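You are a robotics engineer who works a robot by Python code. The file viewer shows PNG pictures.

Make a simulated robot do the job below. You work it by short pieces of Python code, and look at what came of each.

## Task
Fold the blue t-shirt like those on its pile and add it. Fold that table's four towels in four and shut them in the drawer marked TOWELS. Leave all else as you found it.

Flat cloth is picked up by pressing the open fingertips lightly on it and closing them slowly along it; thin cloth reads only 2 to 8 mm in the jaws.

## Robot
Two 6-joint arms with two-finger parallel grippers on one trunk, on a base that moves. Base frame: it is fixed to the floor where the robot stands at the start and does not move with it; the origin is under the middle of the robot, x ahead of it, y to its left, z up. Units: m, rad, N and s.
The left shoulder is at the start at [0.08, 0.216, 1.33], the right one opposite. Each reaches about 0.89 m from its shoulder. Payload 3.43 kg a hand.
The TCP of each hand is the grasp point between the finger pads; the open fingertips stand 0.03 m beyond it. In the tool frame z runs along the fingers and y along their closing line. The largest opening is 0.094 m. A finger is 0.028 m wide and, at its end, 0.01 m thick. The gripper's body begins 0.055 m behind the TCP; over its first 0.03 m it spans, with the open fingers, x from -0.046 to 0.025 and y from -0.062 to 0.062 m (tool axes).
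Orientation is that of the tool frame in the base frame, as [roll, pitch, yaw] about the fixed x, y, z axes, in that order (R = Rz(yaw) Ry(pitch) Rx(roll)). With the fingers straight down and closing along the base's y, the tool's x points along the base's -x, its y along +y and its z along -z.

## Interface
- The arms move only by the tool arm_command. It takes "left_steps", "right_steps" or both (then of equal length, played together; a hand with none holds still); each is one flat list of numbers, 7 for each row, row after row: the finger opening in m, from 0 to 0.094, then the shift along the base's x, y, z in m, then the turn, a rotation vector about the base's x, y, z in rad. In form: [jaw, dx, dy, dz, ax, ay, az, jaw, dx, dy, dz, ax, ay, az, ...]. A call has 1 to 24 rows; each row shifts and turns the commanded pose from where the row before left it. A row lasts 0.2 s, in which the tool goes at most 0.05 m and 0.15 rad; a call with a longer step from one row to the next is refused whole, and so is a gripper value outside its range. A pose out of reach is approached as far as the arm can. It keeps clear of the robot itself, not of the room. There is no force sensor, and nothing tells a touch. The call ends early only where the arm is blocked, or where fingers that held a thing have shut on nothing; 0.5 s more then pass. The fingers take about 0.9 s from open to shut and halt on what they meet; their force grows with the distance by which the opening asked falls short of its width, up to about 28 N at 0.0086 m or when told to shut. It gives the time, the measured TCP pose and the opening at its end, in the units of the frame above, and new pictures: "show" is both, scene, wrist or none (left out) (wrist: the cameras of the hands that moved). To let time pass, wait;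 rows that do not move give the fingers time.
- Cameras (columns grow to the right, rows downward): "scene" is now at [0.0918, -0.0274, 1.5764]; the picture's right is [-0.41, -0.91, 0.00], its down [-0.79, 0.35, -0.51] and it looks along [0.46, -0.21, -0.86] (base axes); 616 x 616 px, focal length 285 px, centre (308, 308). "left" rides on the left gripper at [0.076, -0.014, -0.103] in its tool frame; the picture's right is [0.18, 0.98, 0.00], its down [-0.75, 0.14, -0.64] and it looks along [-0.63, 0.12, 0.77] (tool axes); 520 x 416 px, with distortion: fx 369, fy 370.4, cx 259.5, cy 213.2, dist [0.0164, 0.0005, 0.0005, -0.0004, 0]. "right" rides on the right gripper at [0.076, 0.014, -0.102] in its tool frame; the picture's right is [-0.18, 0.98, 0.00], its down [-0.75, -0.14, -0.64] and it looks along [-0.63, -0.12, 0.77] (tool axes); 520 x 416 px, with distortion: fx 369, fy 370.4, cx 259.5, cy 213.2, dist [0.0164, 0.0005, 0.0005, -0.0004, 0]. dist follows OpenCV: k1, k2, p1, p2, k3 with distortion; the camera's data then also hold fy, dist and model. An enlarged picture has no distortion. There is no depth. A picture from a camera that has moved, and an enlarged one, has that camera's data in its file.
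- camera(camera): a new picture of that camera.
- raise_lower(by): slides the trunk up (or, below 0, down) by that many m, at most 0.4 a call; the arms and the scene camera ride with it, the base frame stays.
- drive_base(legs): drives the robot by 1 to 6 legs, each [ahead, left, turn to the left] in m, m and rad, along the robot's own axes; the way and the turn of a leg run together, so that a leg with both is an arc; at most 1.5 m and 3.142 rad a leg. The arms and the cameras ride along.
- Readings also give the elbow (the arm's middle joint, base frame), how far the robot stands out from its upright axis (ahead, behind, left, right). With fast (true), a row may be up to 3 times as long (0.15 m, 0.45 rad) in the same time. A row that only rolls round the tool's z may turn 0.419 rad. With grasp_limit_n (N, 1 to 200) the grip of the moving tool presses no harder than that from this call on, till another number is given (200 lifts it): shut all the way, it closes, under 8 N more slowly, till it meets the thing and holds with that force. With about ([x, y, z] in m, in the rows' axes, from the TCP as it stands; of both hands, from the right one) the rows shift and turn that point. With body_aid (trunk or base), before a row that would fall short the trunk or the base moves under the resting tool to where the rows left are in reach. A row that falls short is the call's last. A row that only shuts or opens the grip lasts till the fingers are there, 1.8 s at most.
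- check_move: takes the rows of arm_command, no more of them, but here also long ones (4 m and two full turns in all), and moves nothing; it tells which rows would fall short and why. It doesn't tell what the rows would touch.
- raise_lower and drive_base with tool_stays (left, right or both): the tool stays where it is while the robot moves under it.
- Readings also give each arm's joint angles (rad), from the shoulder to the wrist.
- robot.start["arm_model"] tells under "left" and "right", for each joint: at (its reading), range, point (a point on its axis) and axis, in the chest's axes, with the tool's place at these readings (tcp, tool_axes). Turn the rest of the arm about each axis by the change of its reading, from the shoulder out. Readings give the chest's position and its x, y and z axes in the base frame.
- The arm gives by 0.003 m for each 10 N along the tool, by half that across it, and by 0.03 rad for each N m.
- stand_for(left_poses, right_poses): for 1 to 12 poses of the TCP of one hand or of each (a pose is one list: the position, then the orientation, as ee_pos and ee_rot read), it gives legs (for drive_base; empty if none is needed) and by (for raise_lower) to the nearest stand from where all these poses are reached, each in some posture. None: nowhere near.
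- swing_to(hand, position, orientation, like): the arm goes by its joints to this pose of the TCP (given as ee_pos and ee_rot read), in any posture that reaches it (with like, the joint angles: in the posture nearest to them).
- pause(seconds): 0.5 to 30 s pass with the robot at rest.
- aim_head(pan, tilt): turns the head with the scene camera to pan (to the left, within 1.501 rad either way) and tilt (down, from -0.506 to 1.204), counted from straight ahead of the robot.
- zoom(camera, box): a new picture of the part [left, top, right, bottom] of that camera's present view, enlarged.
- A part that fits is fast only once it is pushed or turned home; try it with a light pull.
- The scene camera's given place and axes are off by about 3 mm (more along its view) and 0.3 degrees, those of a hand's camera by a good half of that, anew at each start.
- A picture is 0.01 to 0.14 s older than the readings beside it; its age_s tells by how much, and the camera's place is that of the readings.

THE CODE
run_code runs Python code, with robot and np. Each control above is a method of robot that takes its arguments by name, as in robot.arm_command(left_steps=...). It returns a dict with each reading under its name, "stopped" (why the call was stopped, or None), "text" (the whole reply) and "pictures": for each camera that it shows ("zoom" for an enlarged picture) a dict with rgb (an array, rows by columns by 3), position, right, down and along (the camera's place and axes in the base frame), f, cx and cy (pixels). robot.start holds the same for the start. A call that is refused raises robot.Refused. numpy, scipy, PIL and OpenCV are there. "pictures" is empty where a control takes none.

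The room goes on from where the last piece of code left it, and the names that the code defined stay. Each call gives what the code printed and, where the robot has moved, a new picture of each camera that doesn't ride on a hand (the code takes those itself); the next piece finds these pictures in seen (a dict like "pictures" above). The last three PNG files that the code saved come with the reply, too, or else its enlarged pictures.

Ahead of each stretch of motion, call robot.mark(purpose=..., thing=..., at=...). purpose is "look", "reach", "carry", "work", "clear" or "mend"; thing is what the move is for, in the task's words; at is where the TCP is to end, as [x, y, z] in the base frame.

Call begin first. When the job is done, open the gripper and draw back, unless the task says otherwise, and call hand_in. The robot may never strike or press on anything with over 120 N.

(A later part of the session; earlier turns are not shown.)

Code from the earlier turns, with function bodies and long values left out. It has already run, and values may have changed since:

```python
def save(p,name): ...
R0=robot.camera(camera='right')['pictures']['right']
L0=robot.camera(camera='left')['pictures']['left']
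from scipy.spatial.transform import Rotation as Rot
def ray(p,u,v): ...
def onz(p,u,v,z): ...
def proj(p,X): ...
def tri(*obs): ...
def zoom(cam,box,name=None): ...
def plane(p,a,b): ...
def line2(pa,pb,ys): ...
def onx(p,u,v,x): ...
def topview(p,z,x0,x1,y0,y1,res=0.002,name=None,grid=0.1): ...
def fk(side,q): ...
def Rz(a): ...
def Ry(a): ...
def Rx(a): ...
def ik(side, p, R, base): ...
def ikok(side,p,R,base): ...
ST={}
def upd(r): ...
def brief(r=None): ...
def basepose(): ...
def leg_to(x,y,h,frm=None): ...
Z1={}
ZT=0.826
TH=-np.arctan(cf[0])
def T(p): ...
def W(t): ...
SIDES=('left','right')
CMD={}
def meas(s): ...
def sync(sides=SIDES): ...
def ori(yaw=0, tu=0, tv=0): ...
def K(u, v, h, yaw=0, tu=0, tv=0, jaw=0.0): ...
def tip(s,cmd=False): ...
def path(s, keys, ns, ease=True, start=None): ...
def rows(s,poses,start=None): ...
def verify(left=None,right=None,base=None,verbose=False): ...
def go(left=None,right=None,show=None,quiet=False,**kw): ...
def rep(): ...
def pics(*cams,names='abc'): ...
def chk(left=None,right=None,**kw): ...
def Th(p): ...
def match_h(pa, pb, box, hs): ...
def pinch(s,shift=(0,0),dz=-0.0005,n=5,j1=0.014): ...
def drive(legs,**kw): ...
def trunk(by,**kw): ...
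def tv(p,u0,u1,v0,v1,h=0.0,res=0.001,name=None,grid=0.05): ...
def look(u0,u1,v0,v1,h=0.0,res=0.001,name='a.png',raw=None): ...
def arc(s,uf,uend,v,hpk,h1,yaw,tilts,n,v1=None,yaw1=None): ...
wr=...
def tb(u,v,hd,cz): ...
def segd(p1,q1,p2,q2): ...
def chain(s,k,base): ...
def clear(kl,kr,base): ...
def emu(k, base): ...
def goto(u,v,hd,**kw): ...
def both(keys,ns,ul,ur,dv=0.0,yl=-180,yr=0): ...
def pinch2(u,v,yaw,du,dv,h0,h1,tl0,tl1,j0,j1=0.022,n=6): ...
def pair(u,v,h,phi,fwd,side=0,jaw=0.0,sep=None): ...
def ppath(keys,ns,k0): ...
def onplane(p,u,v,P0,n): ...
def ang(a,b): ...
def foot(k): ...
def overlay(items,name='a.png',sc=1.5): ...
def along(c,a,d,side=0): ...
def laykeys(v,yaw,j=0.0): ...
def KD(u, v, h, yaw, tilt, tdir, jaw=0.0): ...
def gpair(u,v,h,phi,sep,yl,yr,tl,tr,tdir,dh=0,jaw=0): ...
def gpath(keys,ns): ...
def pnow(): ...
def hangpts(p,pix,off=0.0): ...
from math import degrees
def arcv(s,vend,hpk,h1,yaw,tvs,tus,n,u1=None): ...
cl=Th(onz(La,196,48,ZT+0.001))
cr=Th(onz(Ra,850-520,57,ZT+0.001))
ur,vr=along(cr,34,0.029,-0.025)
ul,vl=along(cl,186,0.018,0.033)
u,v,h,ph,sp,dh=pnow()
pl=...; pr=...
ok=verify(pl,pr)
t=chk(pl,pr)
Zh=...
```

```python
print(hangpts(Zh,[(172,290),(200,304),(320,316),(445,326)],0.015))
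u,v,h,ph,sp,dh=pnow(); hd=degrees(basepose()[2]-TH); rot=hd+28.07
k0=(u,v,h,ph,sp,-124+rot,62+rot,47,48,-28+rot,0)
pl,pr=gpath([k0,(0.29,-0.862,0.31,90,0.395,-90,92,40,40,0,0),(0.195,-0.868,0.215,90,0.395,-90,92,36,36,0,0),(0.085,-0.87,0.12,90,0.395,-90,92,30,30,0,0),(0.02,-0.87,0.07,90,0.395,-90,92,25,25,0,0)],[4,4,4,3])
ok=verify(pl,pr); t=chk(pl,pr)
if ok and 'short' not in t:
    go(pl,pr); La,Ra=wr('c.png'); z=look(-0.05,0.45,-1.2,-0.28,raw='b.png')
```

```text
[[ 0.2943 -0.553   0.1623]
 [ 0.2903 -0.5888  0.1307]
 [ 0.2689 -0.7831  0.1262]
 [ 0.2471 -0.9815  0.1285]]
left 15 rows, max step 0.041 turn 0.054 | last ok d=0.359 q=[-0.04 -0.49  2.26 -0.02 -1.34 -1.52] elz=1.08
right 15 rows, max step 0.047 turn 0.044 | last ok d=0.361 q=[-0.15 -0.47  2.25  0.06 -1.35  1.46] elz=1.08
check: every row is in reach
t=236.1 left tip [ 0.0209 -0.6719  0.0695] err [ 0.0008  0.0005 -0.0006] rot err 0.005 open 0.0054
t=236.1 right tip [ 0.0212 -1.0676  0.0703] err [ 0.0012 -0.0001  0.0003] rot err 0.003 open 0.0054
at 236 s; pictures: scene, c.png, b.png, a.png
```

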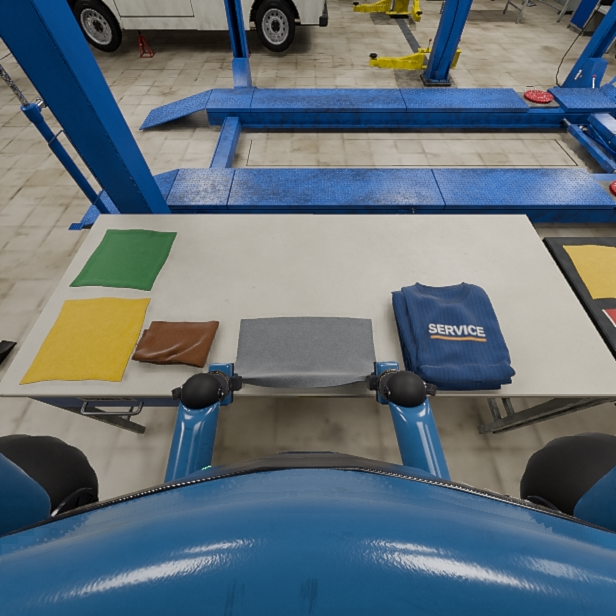

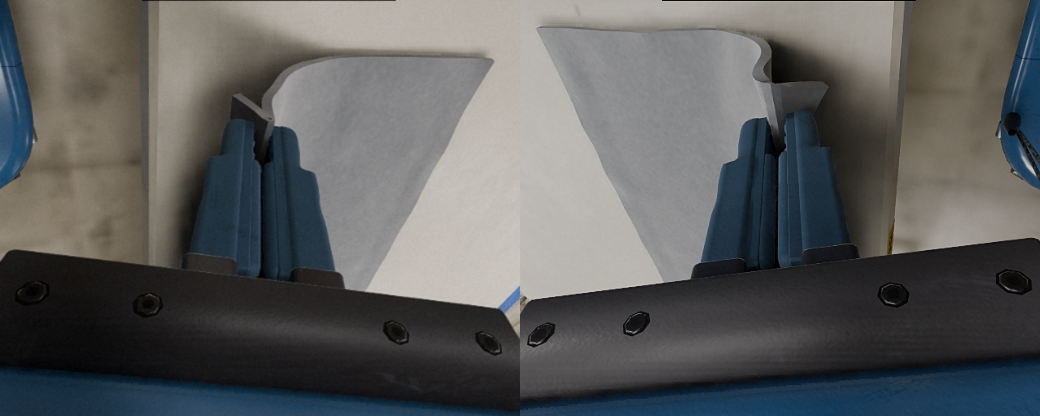

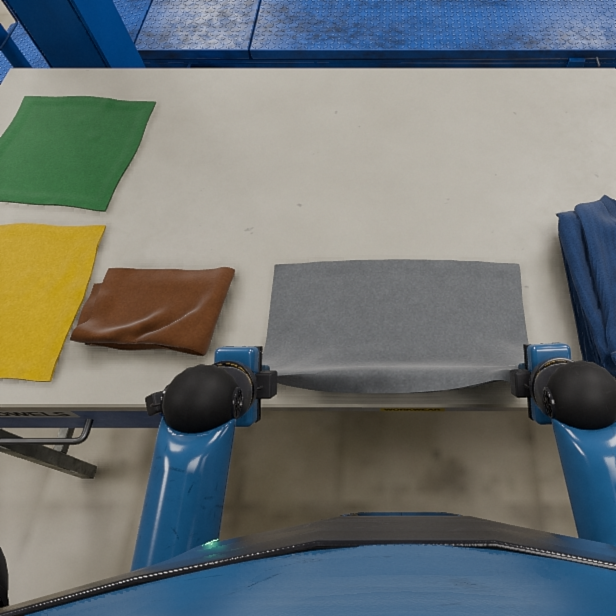

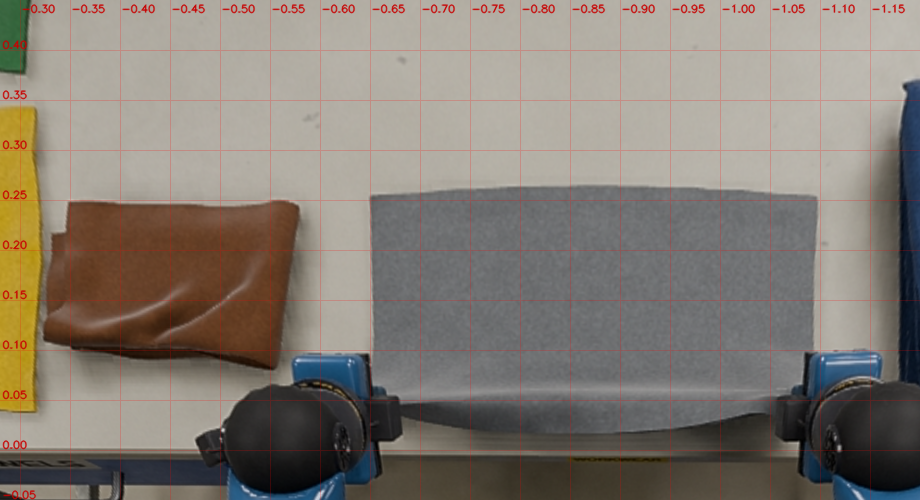

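```python
fl=Th(onz(La,494,60,ZT)); fr=Th(onz(Ra,538-520,28,ZT)); print(fl,fr)
a=tip('left',True); b=tip('right',True)
def foldkeys(t0,ue,v1,yaw0,yaw1,tl0,tl1,hp=0.098,he=0.016):
    d=ue-t0[0]
    return [K(t0[0]+d*f,t0[1]+(v1-t0[1])*f,h,yaw0+(yaw1-yaw0)*f,tu=tl0+(tl1-tl0)*g) for f,h,g in((0.23,hp,0.12),(0.54,hp-0.003,0.37),(0.83,hp*0.6,0.72),(1,he,1))]
pl=path('left',foldkeys(a,fl[0]-0.050,fl[1]-0.018,-90,-90,25,-18),[3,3,3,3]); pr=path('right',foldkeys(b,fr[0]-0.040,fr[1]+0.029,92,88,25,-18),[3,3,3,3])
ok=verify(pl,pr); t=chk(pl,pr)
if ok and 'short' not in t:
    robot.mark(purpose='work',thing='grey towel (first fold)',at=list(pl[-1][0]))
    go(pl,pr); La,Ra=wr('c.png'); z=look(-0.05,0.4,-1.2,-0.55,raw='b.png')
```

```text
[ 0.2528 -0.6543  0.    ] [ 0.241  -1.1006  0.    ]
left 12 rows, max step 0.027 turn 0.095 | last ok d=0.641 q=[-0.01  0.55  0.93  0.01 -1.8  -1.55] elz=1.13
right 12 rows, max step 0.027 turn 0.095 | last ok d=0.642 q=[-0.05  0.56  0.92 -0.01 -1.79  1.49] elz=1.13
check: every row is in reach
t=239.2 left tip [ 0.2044 -0.6718  0.0157] err [ 0.0016  0.0005 -0.0003] rot err 0.003 open 0.0051
t=239.2 right tip [ 0.2031 -1.0715  0.0163] err [0.0021 0.0002 0.0003] rot err 0.004 open 0.0054
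at 239 s; pictures: scene, c.png, b.png, a.png
```

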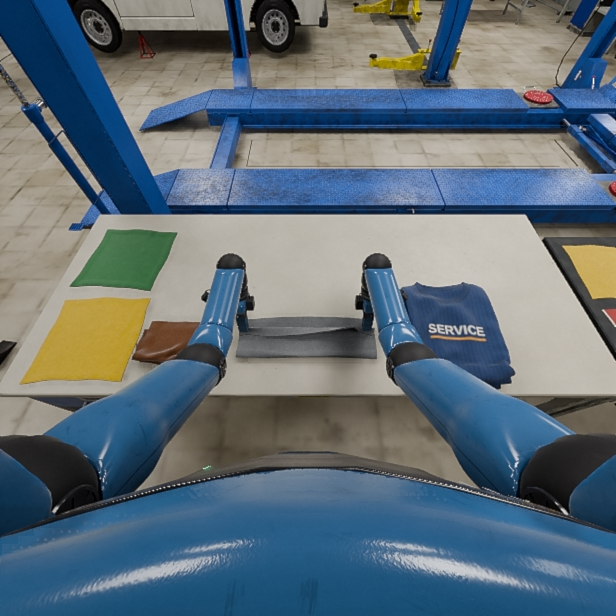

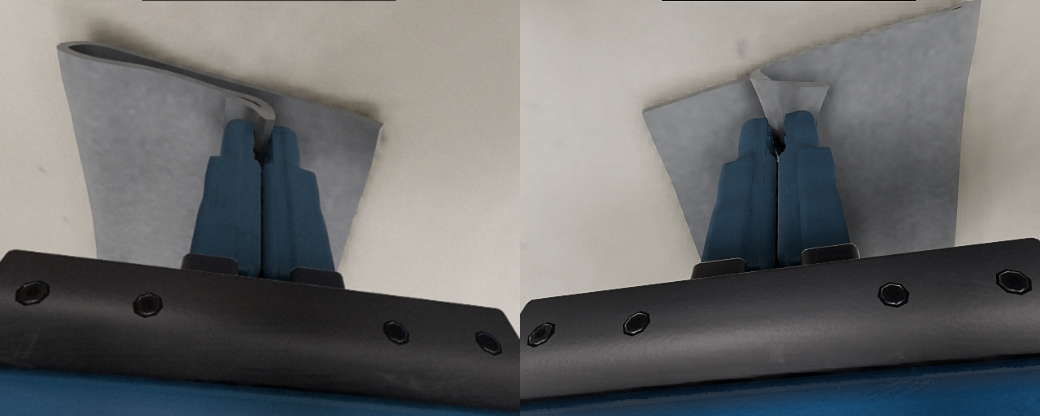

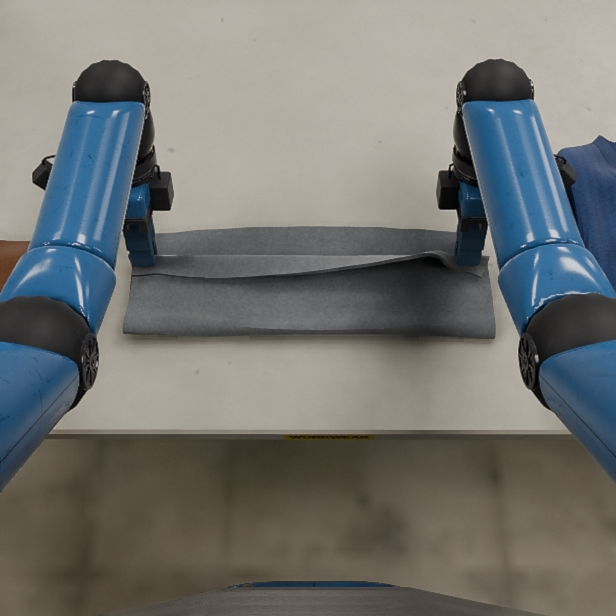

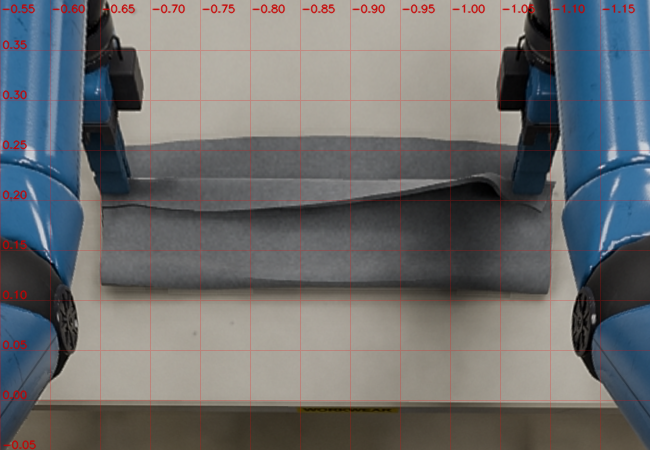

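```python
def relkeys(t0,yaw,tl0,h,du=1):
    return [K(t0[0]+du*0.002,t0[1],t0[2]+0.002,yaw,tu=tl0*0.9,jaw=0.035),K(t0[0]+du*0.008,t0[1],h+0.002,yaw,tu=tl0*0.6,jaw=0.05),K(t0[0]+du*0.062,t0[1],h,yaw,tu=0,jaw=0.05),K(t0[0]+du*0.075,t0[1],0.06,yaw,tu=5,jaw=0.05)]
a=tip('left',True); b=tip('right',True)
pl=path('left',relkeys(a,-90,-18,0.015),[2,2,4,2]); pr=path('right',relkeys(b,88,-18,0.015),[2,2,4,2])
ok=verify(pl,pr); t=chk(pl,pr)
if ok and 'short' not in t:
    robot.mark(purpose='clear',thing='grey towel',at=list(pl[-1][0]))
    go(pl,pr); La,Ra=wr('c.png'); z=look(-0.05,0.4,-1.2,-0.55,raw='b.png')
```

```text
left 10 rows, max step 0.025 turn 0.052 | last ok d=0.596 q=[-0.01  0.47  1.24 -0.   -1.62 -1.55] elz=1.11
right 10 rows, max step 0.025 turn 0.052 | last ok d=0.597 q=[-0.05  0.47  1.24  0.   -1.62  1.49] elz=1.11
check: every row is in reach
t=241.8 left tip [ 0.279  -0.6722  0.0595] err [ 0.0012  0.0002 -0.0005] rot err 0.005 open 0.0496
t=241.8 right tip [ 0.2777 -1.072   0.0604] err [ 0.0018 -0.0005  0.0004] rot err 0.004 open 0.049
at 242 s; pictures: scene, c.png, b.png, a.png
```

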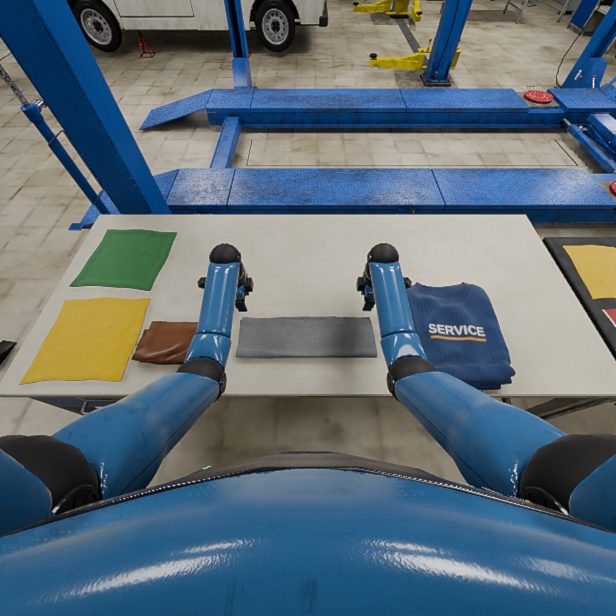

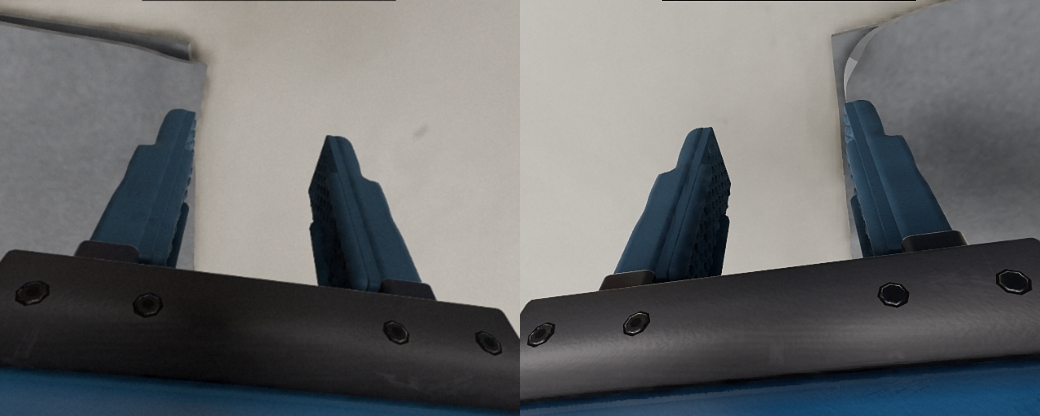

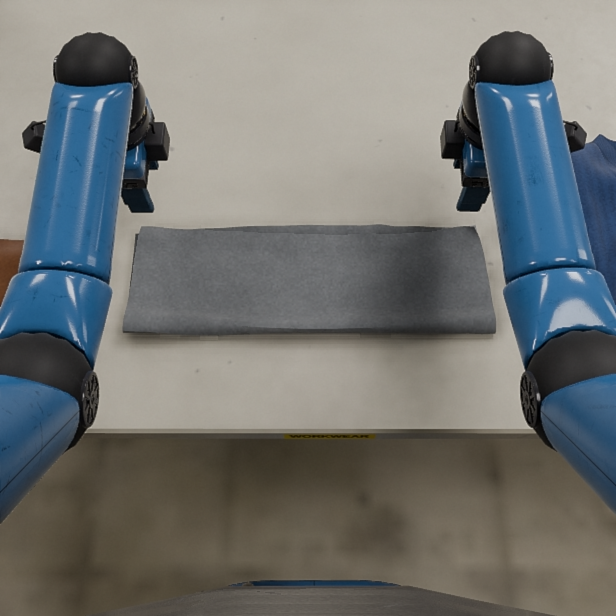

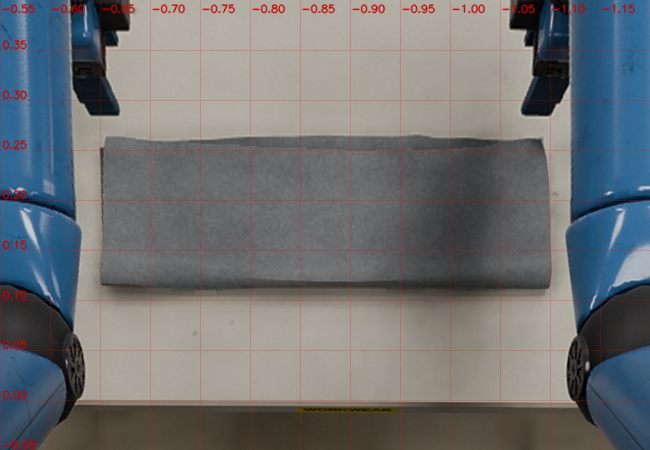

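```python
print(Th(onz(La,207,65,ZT+0.003)),Th(onz(La,190,42,ZT)),Th(onz(Ra,832-520,35,ZT)))
ur,vr=0.182,-1.062
robot.mark(purpose='reach',thing='grey towel (right end)',at=list(K(ur,vr,0)[0]))
goto(-0.31,-0.765,0)
pr=path('right',[K(ur+0.015,vr+0.01,0.052,20,jaw=0.048),K(ur,vr,0.03,0,jaw=0.048)],[9,3])
pl=path('left',[K(0.27,-0.44,0.08,-95,tu=5,jaw=0.045)],[10])
ok=verify(pl,pr); t=chk(pl,pr)
if ok and 'short' not in t:
    go(pl,pr); Ra=robot.camera(camera='right')['pictures']['right']
    overlay([(Ra,[K(ur,vr,0.002,0,jaw=0.048)])])
```

```text
[ 0.2557 -0.6607  0.003 ] [ 0.2468 -0.6522  0.    ] [ 0.2515 -1.0948  0.    ]
t 243.6 stopped None base(table) [-0.3095 -0.7628  1.4187] head 0.001
left 10 rows, max step 0.013 turn 0.010 | last ok d=0.565 q=[ 0.22  0.4   1.42  0.02 -1.73 -1.87] elz=1.10
right 12 rows, max step 0.024 turn 0.144 | last ok d=0.533 q=[ 0.2   0.18  1.58 -0.   -1.76  0.2 ] elz=1.07
check: every row is in reach
t=247.0 left tip [ 0.2703 -0.4421  0.0799] err [ 0.0003 -0.0021 -0.0001] rot err 0.005 open 0.0464
t=247.0 right tip [ 0.1822 -1.0631  0.0304] err [ 0.0003 -0.0011  0.0004] rot err 0.002 open 0.049
at 247 s; pictures: scene, a.png
```

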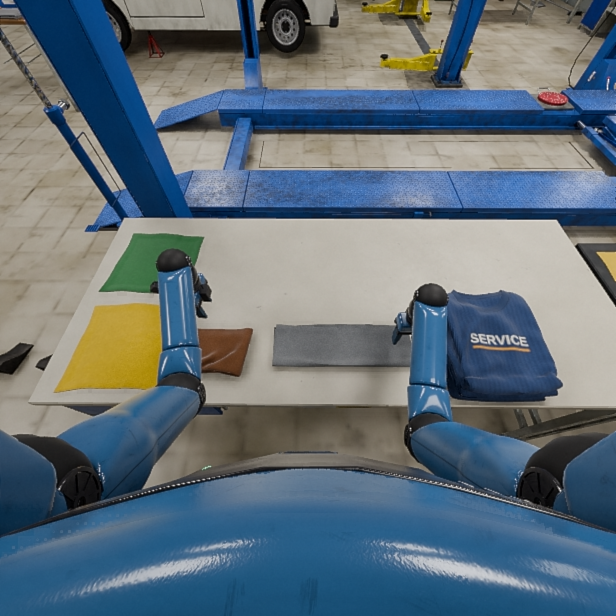

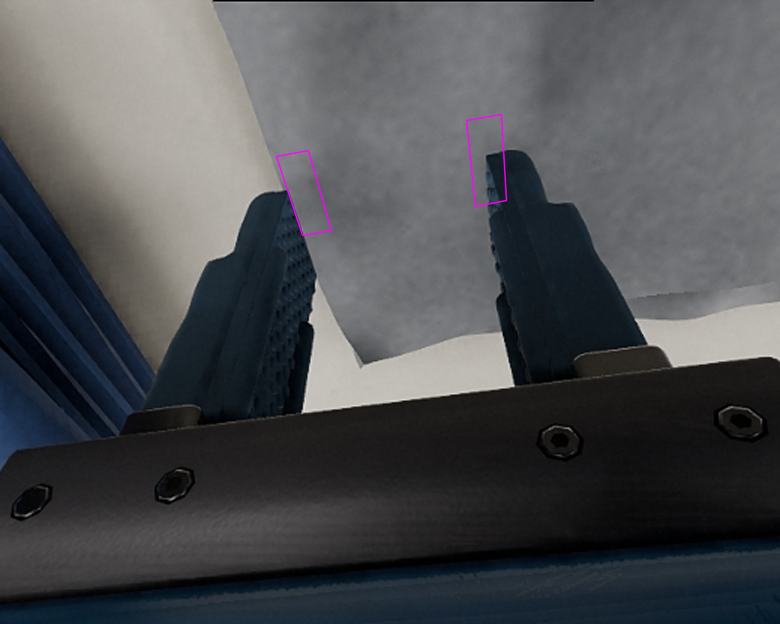

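```python
ur,vr=0.184,-1.059
pr=path('right',[K(ur,vr,0.012,0,jaw=0.048),K(ur,vr,-0.0008,0,jaw=0.048)],[2,2])
go(None,pr)
e=meas('right')[0][2]-CMD['right'][0][2]; print(e)
if 0.0005<e<0.0045:
    robot.mark(purpose='work',thing='grey towel (second fold)',at=list(K(ur,-0.725,0.028)[0]))
    go(None,pinch('right',(0,0.016),dz=0,n=5,j1=0.018))
    if ST['right_opening']>0.008:
        pr=arcv('right',-0.722,0.15,0.026,0,[0,12,2,-16,-26],[0,5,8,4,0],16)
        ok=verify(None,pr); t=chk(None,pr); print(min(clear(CMD['left'],y,basepose()) for y in pr))
        if ok and 'short' not in t: go(None,pr)
La,Ra=wr('c.png'); z=look(-0.05,0.4,-1.15,-0.55,raw='b.png')
```

```text
t=249.1 left tip [ 0.2699 -0.4418  0.0805] err [-0.0001 -0.0017  0.0005] rot err 0.005 open 0.0464
t=249.1 right tip [ 0.1843 -1.06    0.0014] err [ 0.0003 -0.001   0.0022] rot err 0.001 open 0.0483
0.0022000000000000908
t=251.9 left tip [ 0.2698 -0.4418  0.0807] err [-0.0002 -0.0018  0.0007] rot err 0.005 open 0.0464
t=251.9 right tip [ 0.1843 -1.0442  0.0011] err [ 0.0004 -0.0011  0.0019] rot err 0.004 open 0.0109
right 16 rows, max step 0.032 turn 0.094 | last ok d=0.655 q=[-0.72  0.63  0.8   0.34 -1.72 -0.72] elz=1.15
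     (8, "BAD['wrist'] d=0.459 q=[-0.34  0.23  1.89  0.09 -2.01 -0.3 ] elz=1.07")
     (9, "BAD['wrist'] d=0.484 q=[-0.45  0.28  1.79  0.19 -2.02 -0.37] elz=1.08")
     (10, "BAD['wrist'] d=0.516 q=[-0.53  0.34  1.65  0.26 -2.02 -0.44] elz=1.09")
check: every row is in reach
0.17205080864489514
at 252 s; pictures: scene, c.png, b.png, a.png
```

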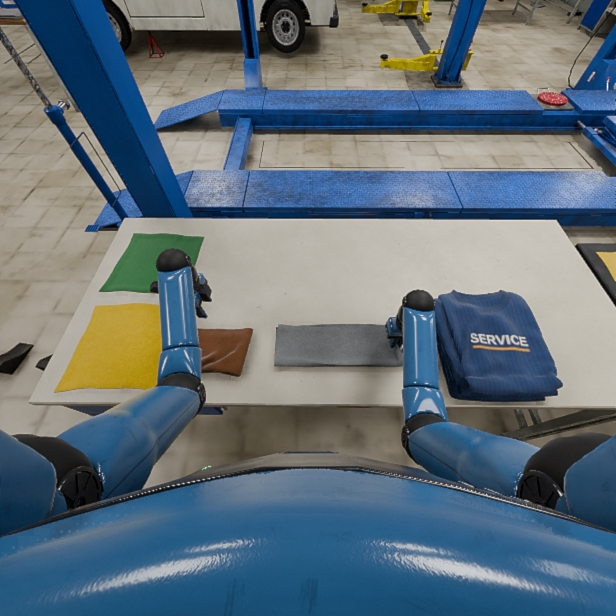

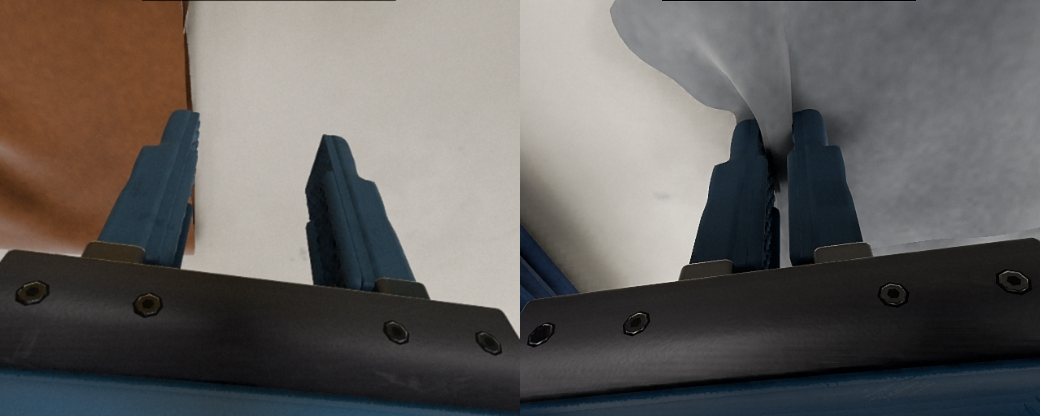

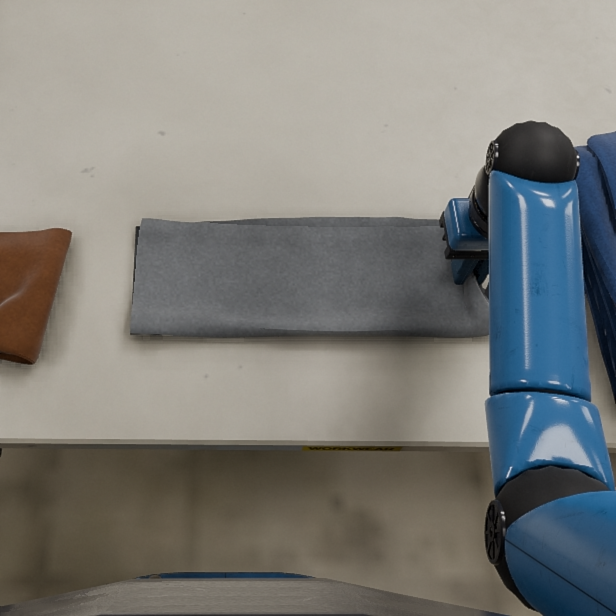

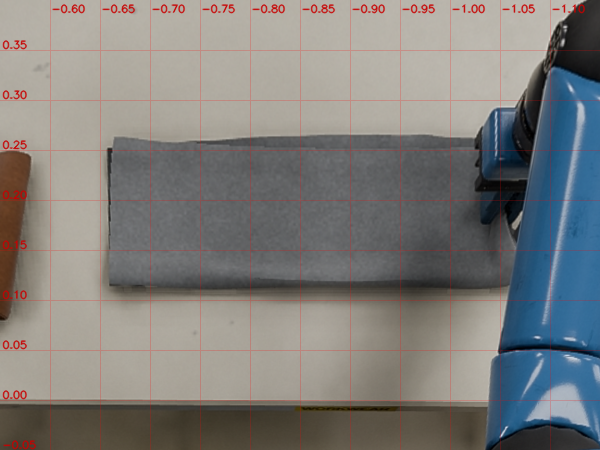

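```python
pr=arcv('right',-0.724,0.145,0.027,0,[0,12,2,-15,-26],[0,7,12,9,0],16)
ok=verify(None,pr); t=chk(None,pr)
if ok and 'short' not in t:
    go(None,pr); La,Ra=wr('c.png'); z=look(-0.05,0.4,-1.05,-0.55,raw='b.png')
```

```text
right 16 rows, max step 0.032 turn 0.086 | last ok d=0.654 q=[-0.71  0.62  0.81  0.34 -1.73 -0.71] elz=1.15
check: every row is in reach
t=255.6 left tip [ 0.2702 -0.442   0.0804] err [ 0.0002 -0.002   0.0004] rot err 0.005 open 0.0464
t=255.6 right tip [ 0.1838 -0.7247  0.0267] err [-0.0002 -0.0007 -0.0003] rot err 0.003 open 0.0083
at 256 s; pictures: scene, c.png, b.png, a.png
```

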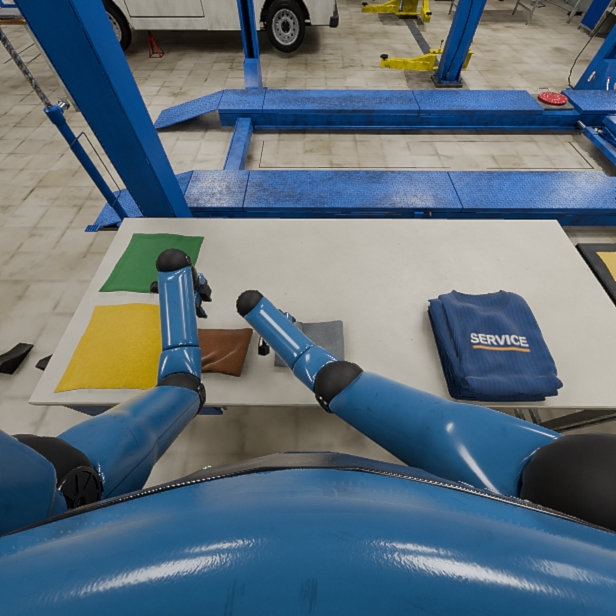

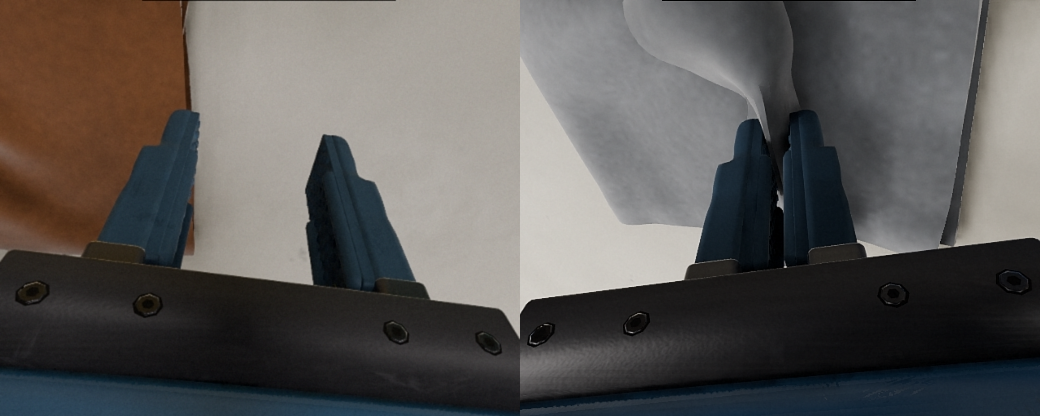

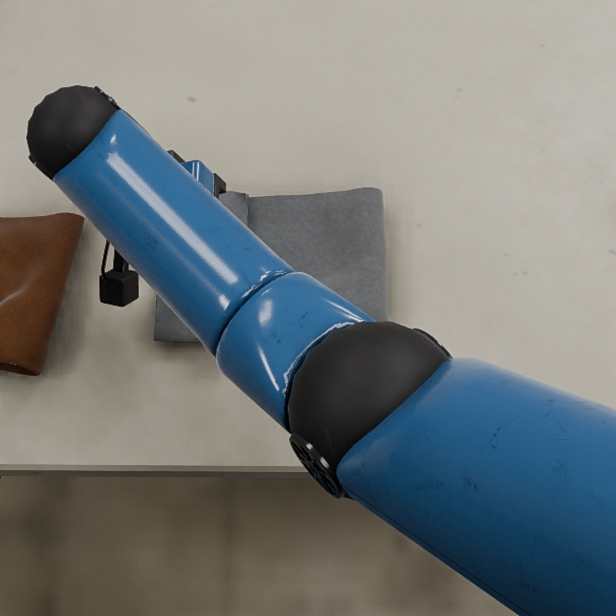

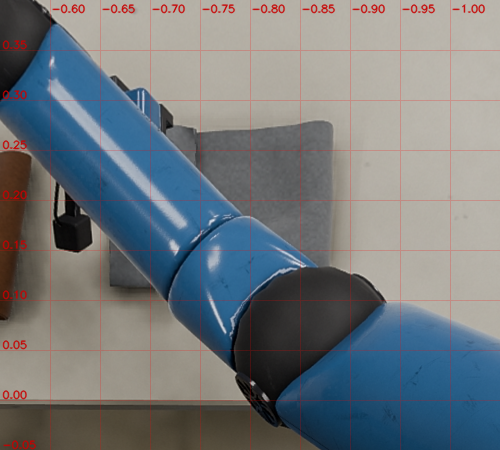

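```python
pr=path('right',[K(0.184,-0.718,0.029,0,tv=-24,jaw=0.032),K(0.184,-0.705,0.027,0,tv=-16,jaw=0.045),K(0.184,-0.645,0.025,0,tv=0,jaw=0.045),K(0.19,-0.645,0.065,0,tv=3,jaw=0.045)],[2,2,4,2])
ok=verify(None,pr); t=chk(None,pr); print(min(clear(CMD['left'],y,basepose()) for y in pr))
if ok and 'short' not in t:
    robot.mark(purpose='clear',thing='grey towel',at=list(pr[-1][0]))
    go(None,pr); La,Ra=wr('c.png'); z=look(-0.05,0.8,-1.0,0.1,res=0.0012,raw='b.png')
```

```text
right 10 rows, max step 0.022 turn 0.077 | last ok d=0.606 q=[-0.66  0.52  1.18 -0.04 -1.67 -0.66] elz=1.12
check: every row is in reach
0.17306730692163938
t=258.0 left tip [ 0.2702 -0.442   0.0804] err [ 0.0002 -0.002   0.0004] rot err 0.005 open 0.0464
t=258.0 right tip [ 0.1897 -0.646   0.0655] err [-0.0003 -0.0009  0.0005] rot err 0.006 open 0.0448
at 258 s; pictures: scene, c.png, b.png, a.png
```

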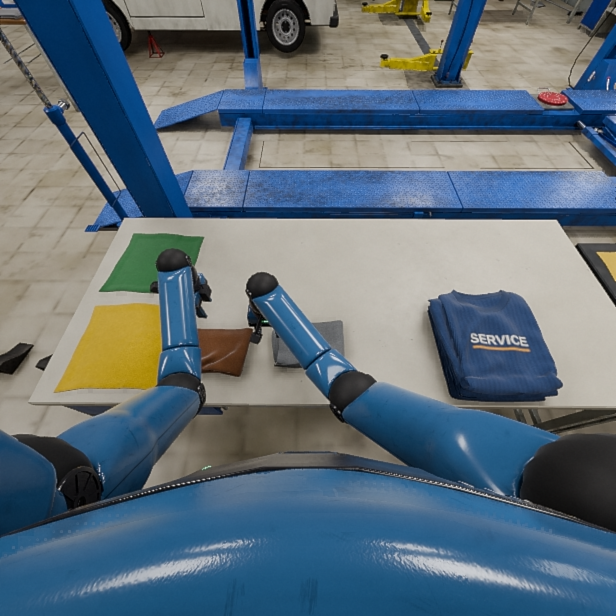

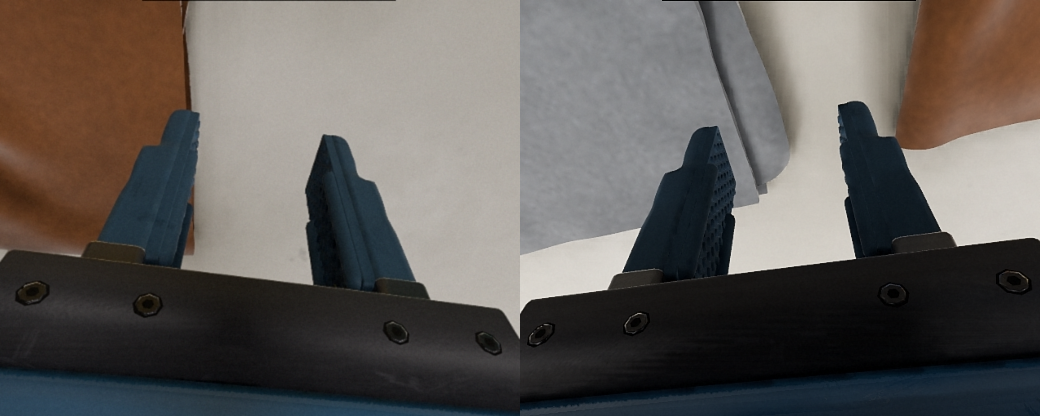

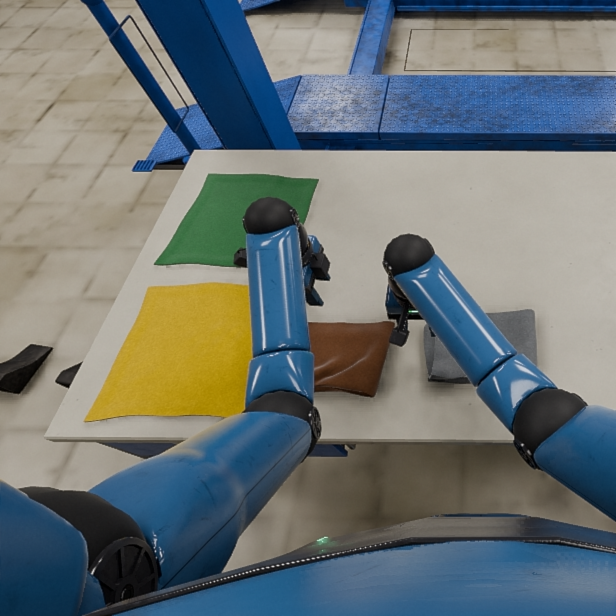

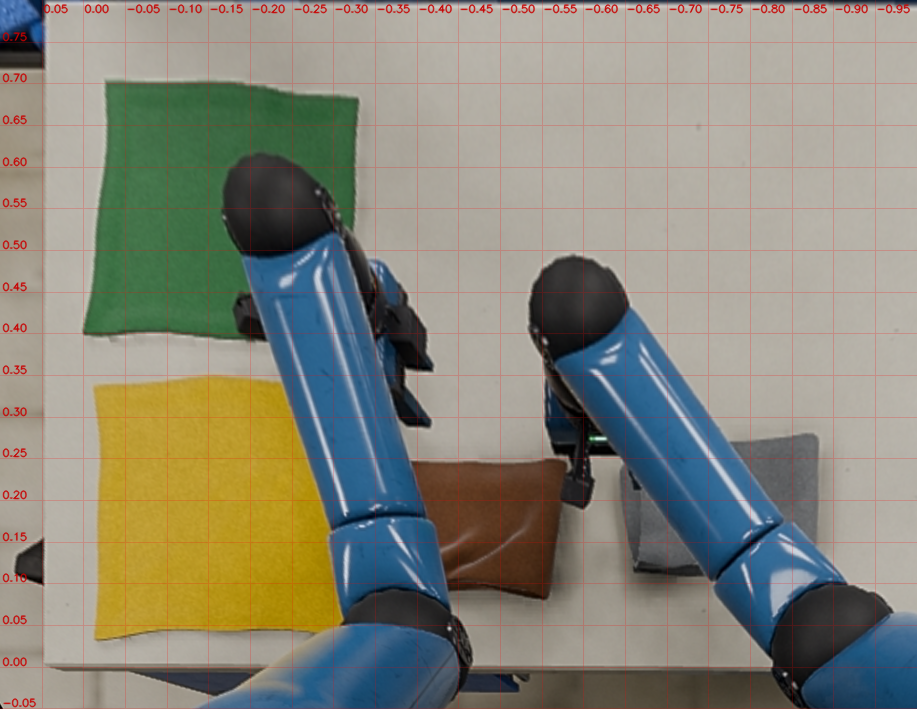

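```python
def camof(side,k):
    p,R,_=k; sg=1 if side=='left' else -1; m=L0 if side=='left' else R0
    p0,Rr=np.array(robot.start[side+'_ee_pos']),Rot.from_euler('xyz',robot.start[side+'_ee_rot']).as_matrix()
    c=dict(m); c['position']=p+R@Rr.T@(np.array(m['position'])-p0)
    for n in('right','down','along'): c[n]=R@Rr.T@np.array(m[n])
    return c
cR=camof('right',K(0.0,-1.1032,0.0125,90))
for zz in(0.15,0.25,0.32):
    P=[T(onz(cR,u,v,zz))-[-0.3792,-0.8579,0] for u,v in((354,5),(350,100),(352,150),(400,192),(470,180))]
    print(zz,[round(float(np.hypot(*p[:2])),3) for p in P],np.round(P[1],3))
print('leg',T(onz(Z1['near'],0,0,0)) if False else '')
for vv in(-0.03,):
    kl=K(0.43,-0.018,-0.003,-90); kr=K(0.41,-0.288,-0.003,90)
    f=lambda k:[float(x) for x in list(k[0])+list(Rot.from_matrix(k[1]).as_euler('xyz'))]
    r=robot.stand_for(left_poses=[f(kl)],right_poses=[f(kr)]); print(r['text'])
print(T(ST['chest position']))
```

```text
0.15 [0.251, 0.233, 0.296, 0.365, 0.355] [0.225 0.059 0.15 ]
0.25 [0.279, 0.243, 0.274, 0.299, 0.266] [0.242 0.013 0.25 ]
0.32 [0.299, 0.255, 0.268, 0.262, 0.207] [ 0.254 -0.02   0.32 ]
leg 
legs: [[0.15, 0.45, 0.0]]
by: -0.1
[-0.3102 -0.7653  1.4187]
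at 258 s; pictures: scene
```

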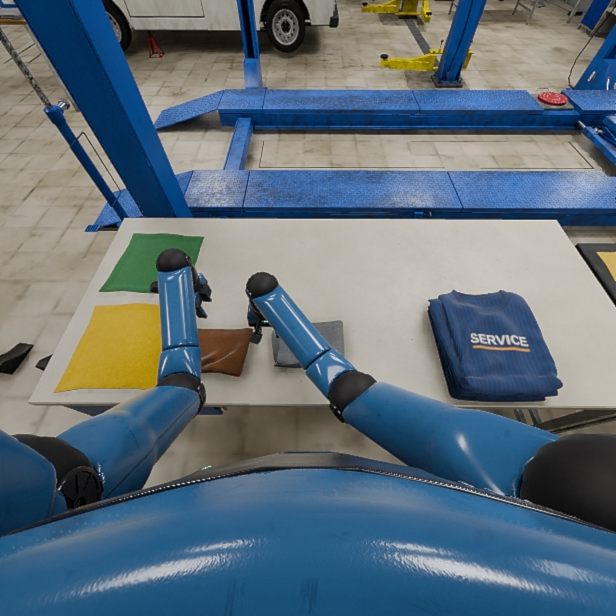

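```python
st=tb(-0.262,-0.225,0,1.345)
tl=K(0.304,-0.03,0.045,-90,tu=3,jaw=0.042); tr=K(0.307,-0.296,0.045,90,tu=3,jaw=0.042)
for k1,k2 in(((0.19,-0.03,0.10,-90,24),(0.19,-0.296,0.10,90,24)),((0.09,-0.03,0.018,-90,25),(0.09,-0.296,0.018,90,25)),((0.03,-0.03,0.016,-90,8),(0.03,-0.296,0.016,90,8)),((0.43,-0.018,-0.003,-90,0),(0.41,-0.288,-0.003,90,0))):
    a,b=K(*k1),K(*k2); print(ikok('left',*a[:2],st)[:60],'|',ikok('right',*b[:2],st)[:60]); chk(path('left',[emu(a,st)],[6]),path('right',[emu(b,st)],[6]))
pl=path('left',[emu(tl,st)],[12]); pr=path('right',[emu(tr,st)],[12])
ok=verify(pl,pr); t=chk(pl,pr); print(min(clear(x,y,basepose()) for x,y in zip(pl,pr)))
if ok and 'short' not in t:
    robot.mark(purpose='reach',thing='yellow towel (far corners)',at=list(K(0.304,-0.03,0)[0]))
    go(pl,pr); goto(-0.265,-0.228,0); trunk(-0.074); rep(); La,Ra=wr('c.png'); z=look(-0.05,0.8,-1.0,0.1,res=0.0012,raw='b.png')
```

```text
ok d=0.345 q=[-0.07 -0.1   2.31 -0.03 -1.79 -1.51] elz=0.98 | ok d=0.373 q=[-0.48 -0.01  2.21  0.2  -1.82  1.18] elz=0.98
check: every row is in reach
ok d=0.337 q=[-0.12 -0.5   2.34 -0.05 -1.4  -1.45] elz=1.01 | ok d=0.366 q=[-0.7  -0.34  2.24  0.27 -1.55  0.92] elz=0.99
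check: every row is in reach
ok d=0.325 q=[-0.11 -0.47  2.38 -0.02 -1.77 -1.46] elz=1.01 | ok d=0.355 q=[-0.68 -0.32  2.27  0.09 -1.85  0.92] elz=0.99
check: every row is in reach
ok d=0.676 q=[-0.01  0.89  0.51  0.   -1.41 -1.56] elz=1.15 | ok d=0.676 q=[-0.25  0.89  0.53 -0.   -1.41  1.32] elz=1.14
check: every row is in reach
left 12 rows, max step 0.012 turn 0.009 | last ok d=0.531 q=[-0.04  0.37  1.58 -0.   -1.9  -1.53] elz=1.09
right 12 rows, max step 0.019 turn 0.142 | last ok d=0.553 q=[-0.29  0.44  1.48  0.02 -1.87  1.28] elz=1.11
check: every row is in reach
0.20279093939083592
t=261.4 left tip [ 0.2572 -0.5726  0.1195] err [ 0.0014 -0.0026  0.0008] rot err 0.004 open 0.0435
t=261.4 right tip [ 0.2592 -0.8373  0.1188] err [ 0.0004 -0.0014  0.0001] rot err 0.004 open 0.0416
t 265.3 stopped None base(table) [-0.266  -0.2255  1.4187] head 0.001
t 266.7 stopped None chest z 1.3447
t=266.7 left tip [ 0.3018 -0.0339  0.0461] err [0. 0. 0.] rot err 0.000 open 0.0435
t=266.7 right tip [ 0.3037 -0.2983  0.0456] err [0. 0. 0.] rot err 0.000 open 0.0416
at 267 s; pictures: scene, c.png, b.png, a.png
```

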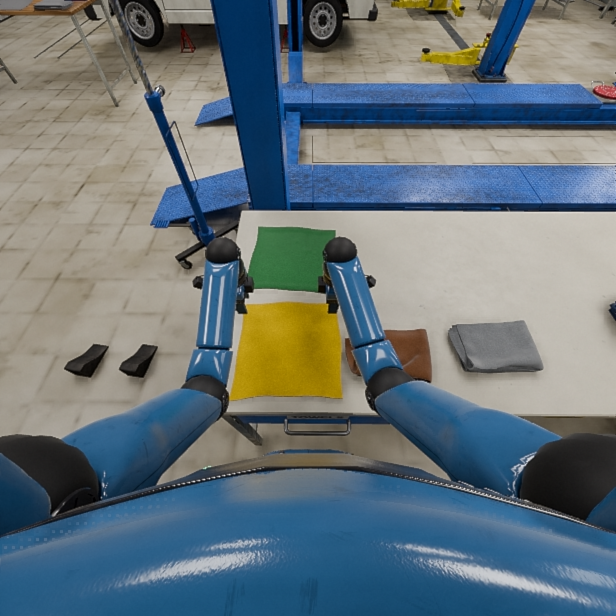

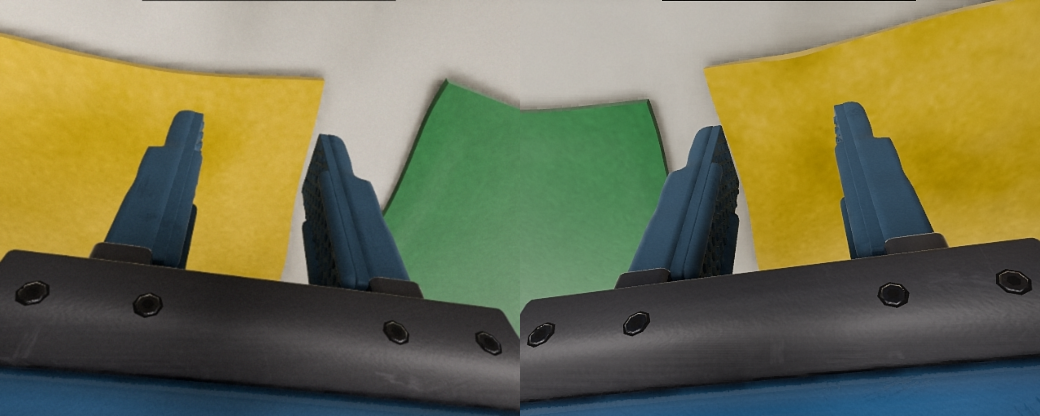

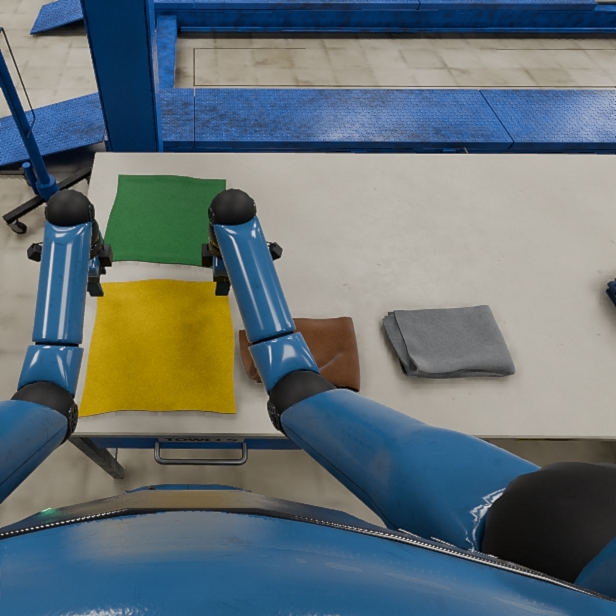

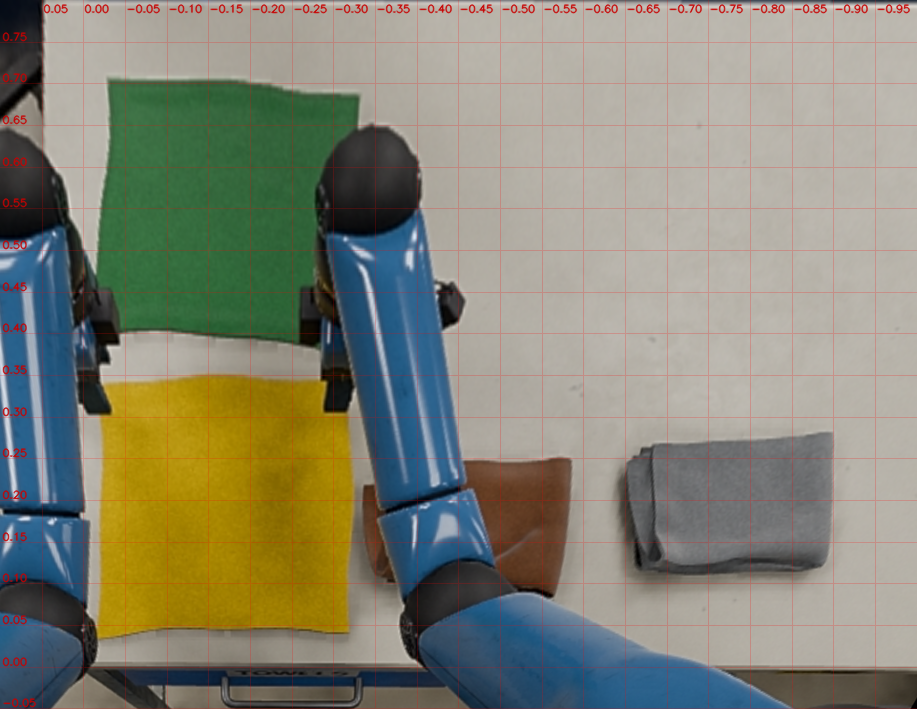

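```python
cl=Th(onz(La,324,80,ZT)); cr=Th(onz(Ra,705-520,69,ZT)); gl=Th(onz(La,448,81,ZT)); gr=Th(onz(Ra,647-520,100,ZT)); print(cl,cr,gl,gr)
nl=Th(onz(z,80,414,ZT)); nr=Th(onz(z,234,412,ZT)); print(nl,nr)
ul,vl=cl[0]-0.031,cl[1]-0.022; ur,vr=cr[0]-0.031,cr[1]+0.021
pl=path('left',[K(ul,vl,0.013,-90,jaw=0.04),K(ul,vl,-0.0033,-90,jaw=0.04)],[2,3])
pr=path('right',[K(ur,vr,0.013,90,jaw=0.04),K(ur,vr,-0.0033,90,jaw=0.04)],[2,3])
ok=verify(pl,pr); t=chk(pl,pr)
if ok and 'short' not in t:
    go(pl,pr); wr('a.png')
    e=[meas(s)[0][2]-CMD[s][0][2] for s in SIDES]; print(e)
    if min(e)>0.0005 and max(e)<0.004:
        robot.mark(purpose='work',thing='yellow towel (first fold)',at=list(K(0.09,vl,0.018)[0]))
        go(pinch('left',(-0.014,0),dz=0,n=4),pinch('right',(-0.014,0),dz=0,n=4)); wr('b.png'); z=look(-0.05,0.45,-0.45,0.1,name='c.png')
```

```text
[ 0.3338 -0.0167  0.    ] [ 0.3375 -0.3213  0.    ] [ 0.3956 -0.0073  0.    ] [ 0.372  -0.3114  0.    ]
[ 0.0386 -0.0205  0.    ] [ 0.0428 -0.3152  0.    ]
left 5 rows, max step 0.019 turn 0.034 | last ok d=0.568 q=[-0.06  0.39  1.4   0.   -1.79 -1.51] elz=1.02
right 5 rows, max step 0.018 turn 0.032 | last ok d=0.588 q=[-0.28  0.46  1.29  0.   -1.75  1.29] elz=1.04
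check: every row is in reach
t=268.2 left tip [ 0.3019 -0.0388 -0.0019] err [-0.001   0.      0.0014] rot err 0.004 open 0.0406
t=268.2 right tip [ 0.3061 -0.3007 -0.0016] err [-0.0005 -0.0005  0.0017] rot err 0.003 open 0.0387
[np.float64(0.0014000000000000679), np.float64(0.0017000000000001458)]
t=270.3 left tip [ 0.2887 -0.039  -0.0016] err [-0.0004 -0.0001  0.0017] rot err 0.008 open 0.0042
t=270.3 right tip [ 0.2926 -0.3001 -0.0014] err [-0.      0.0002  0.0019] rot err 0.004 open 0.0045
at 270 s; pictures: scene, a.png, b.png, c.png
```

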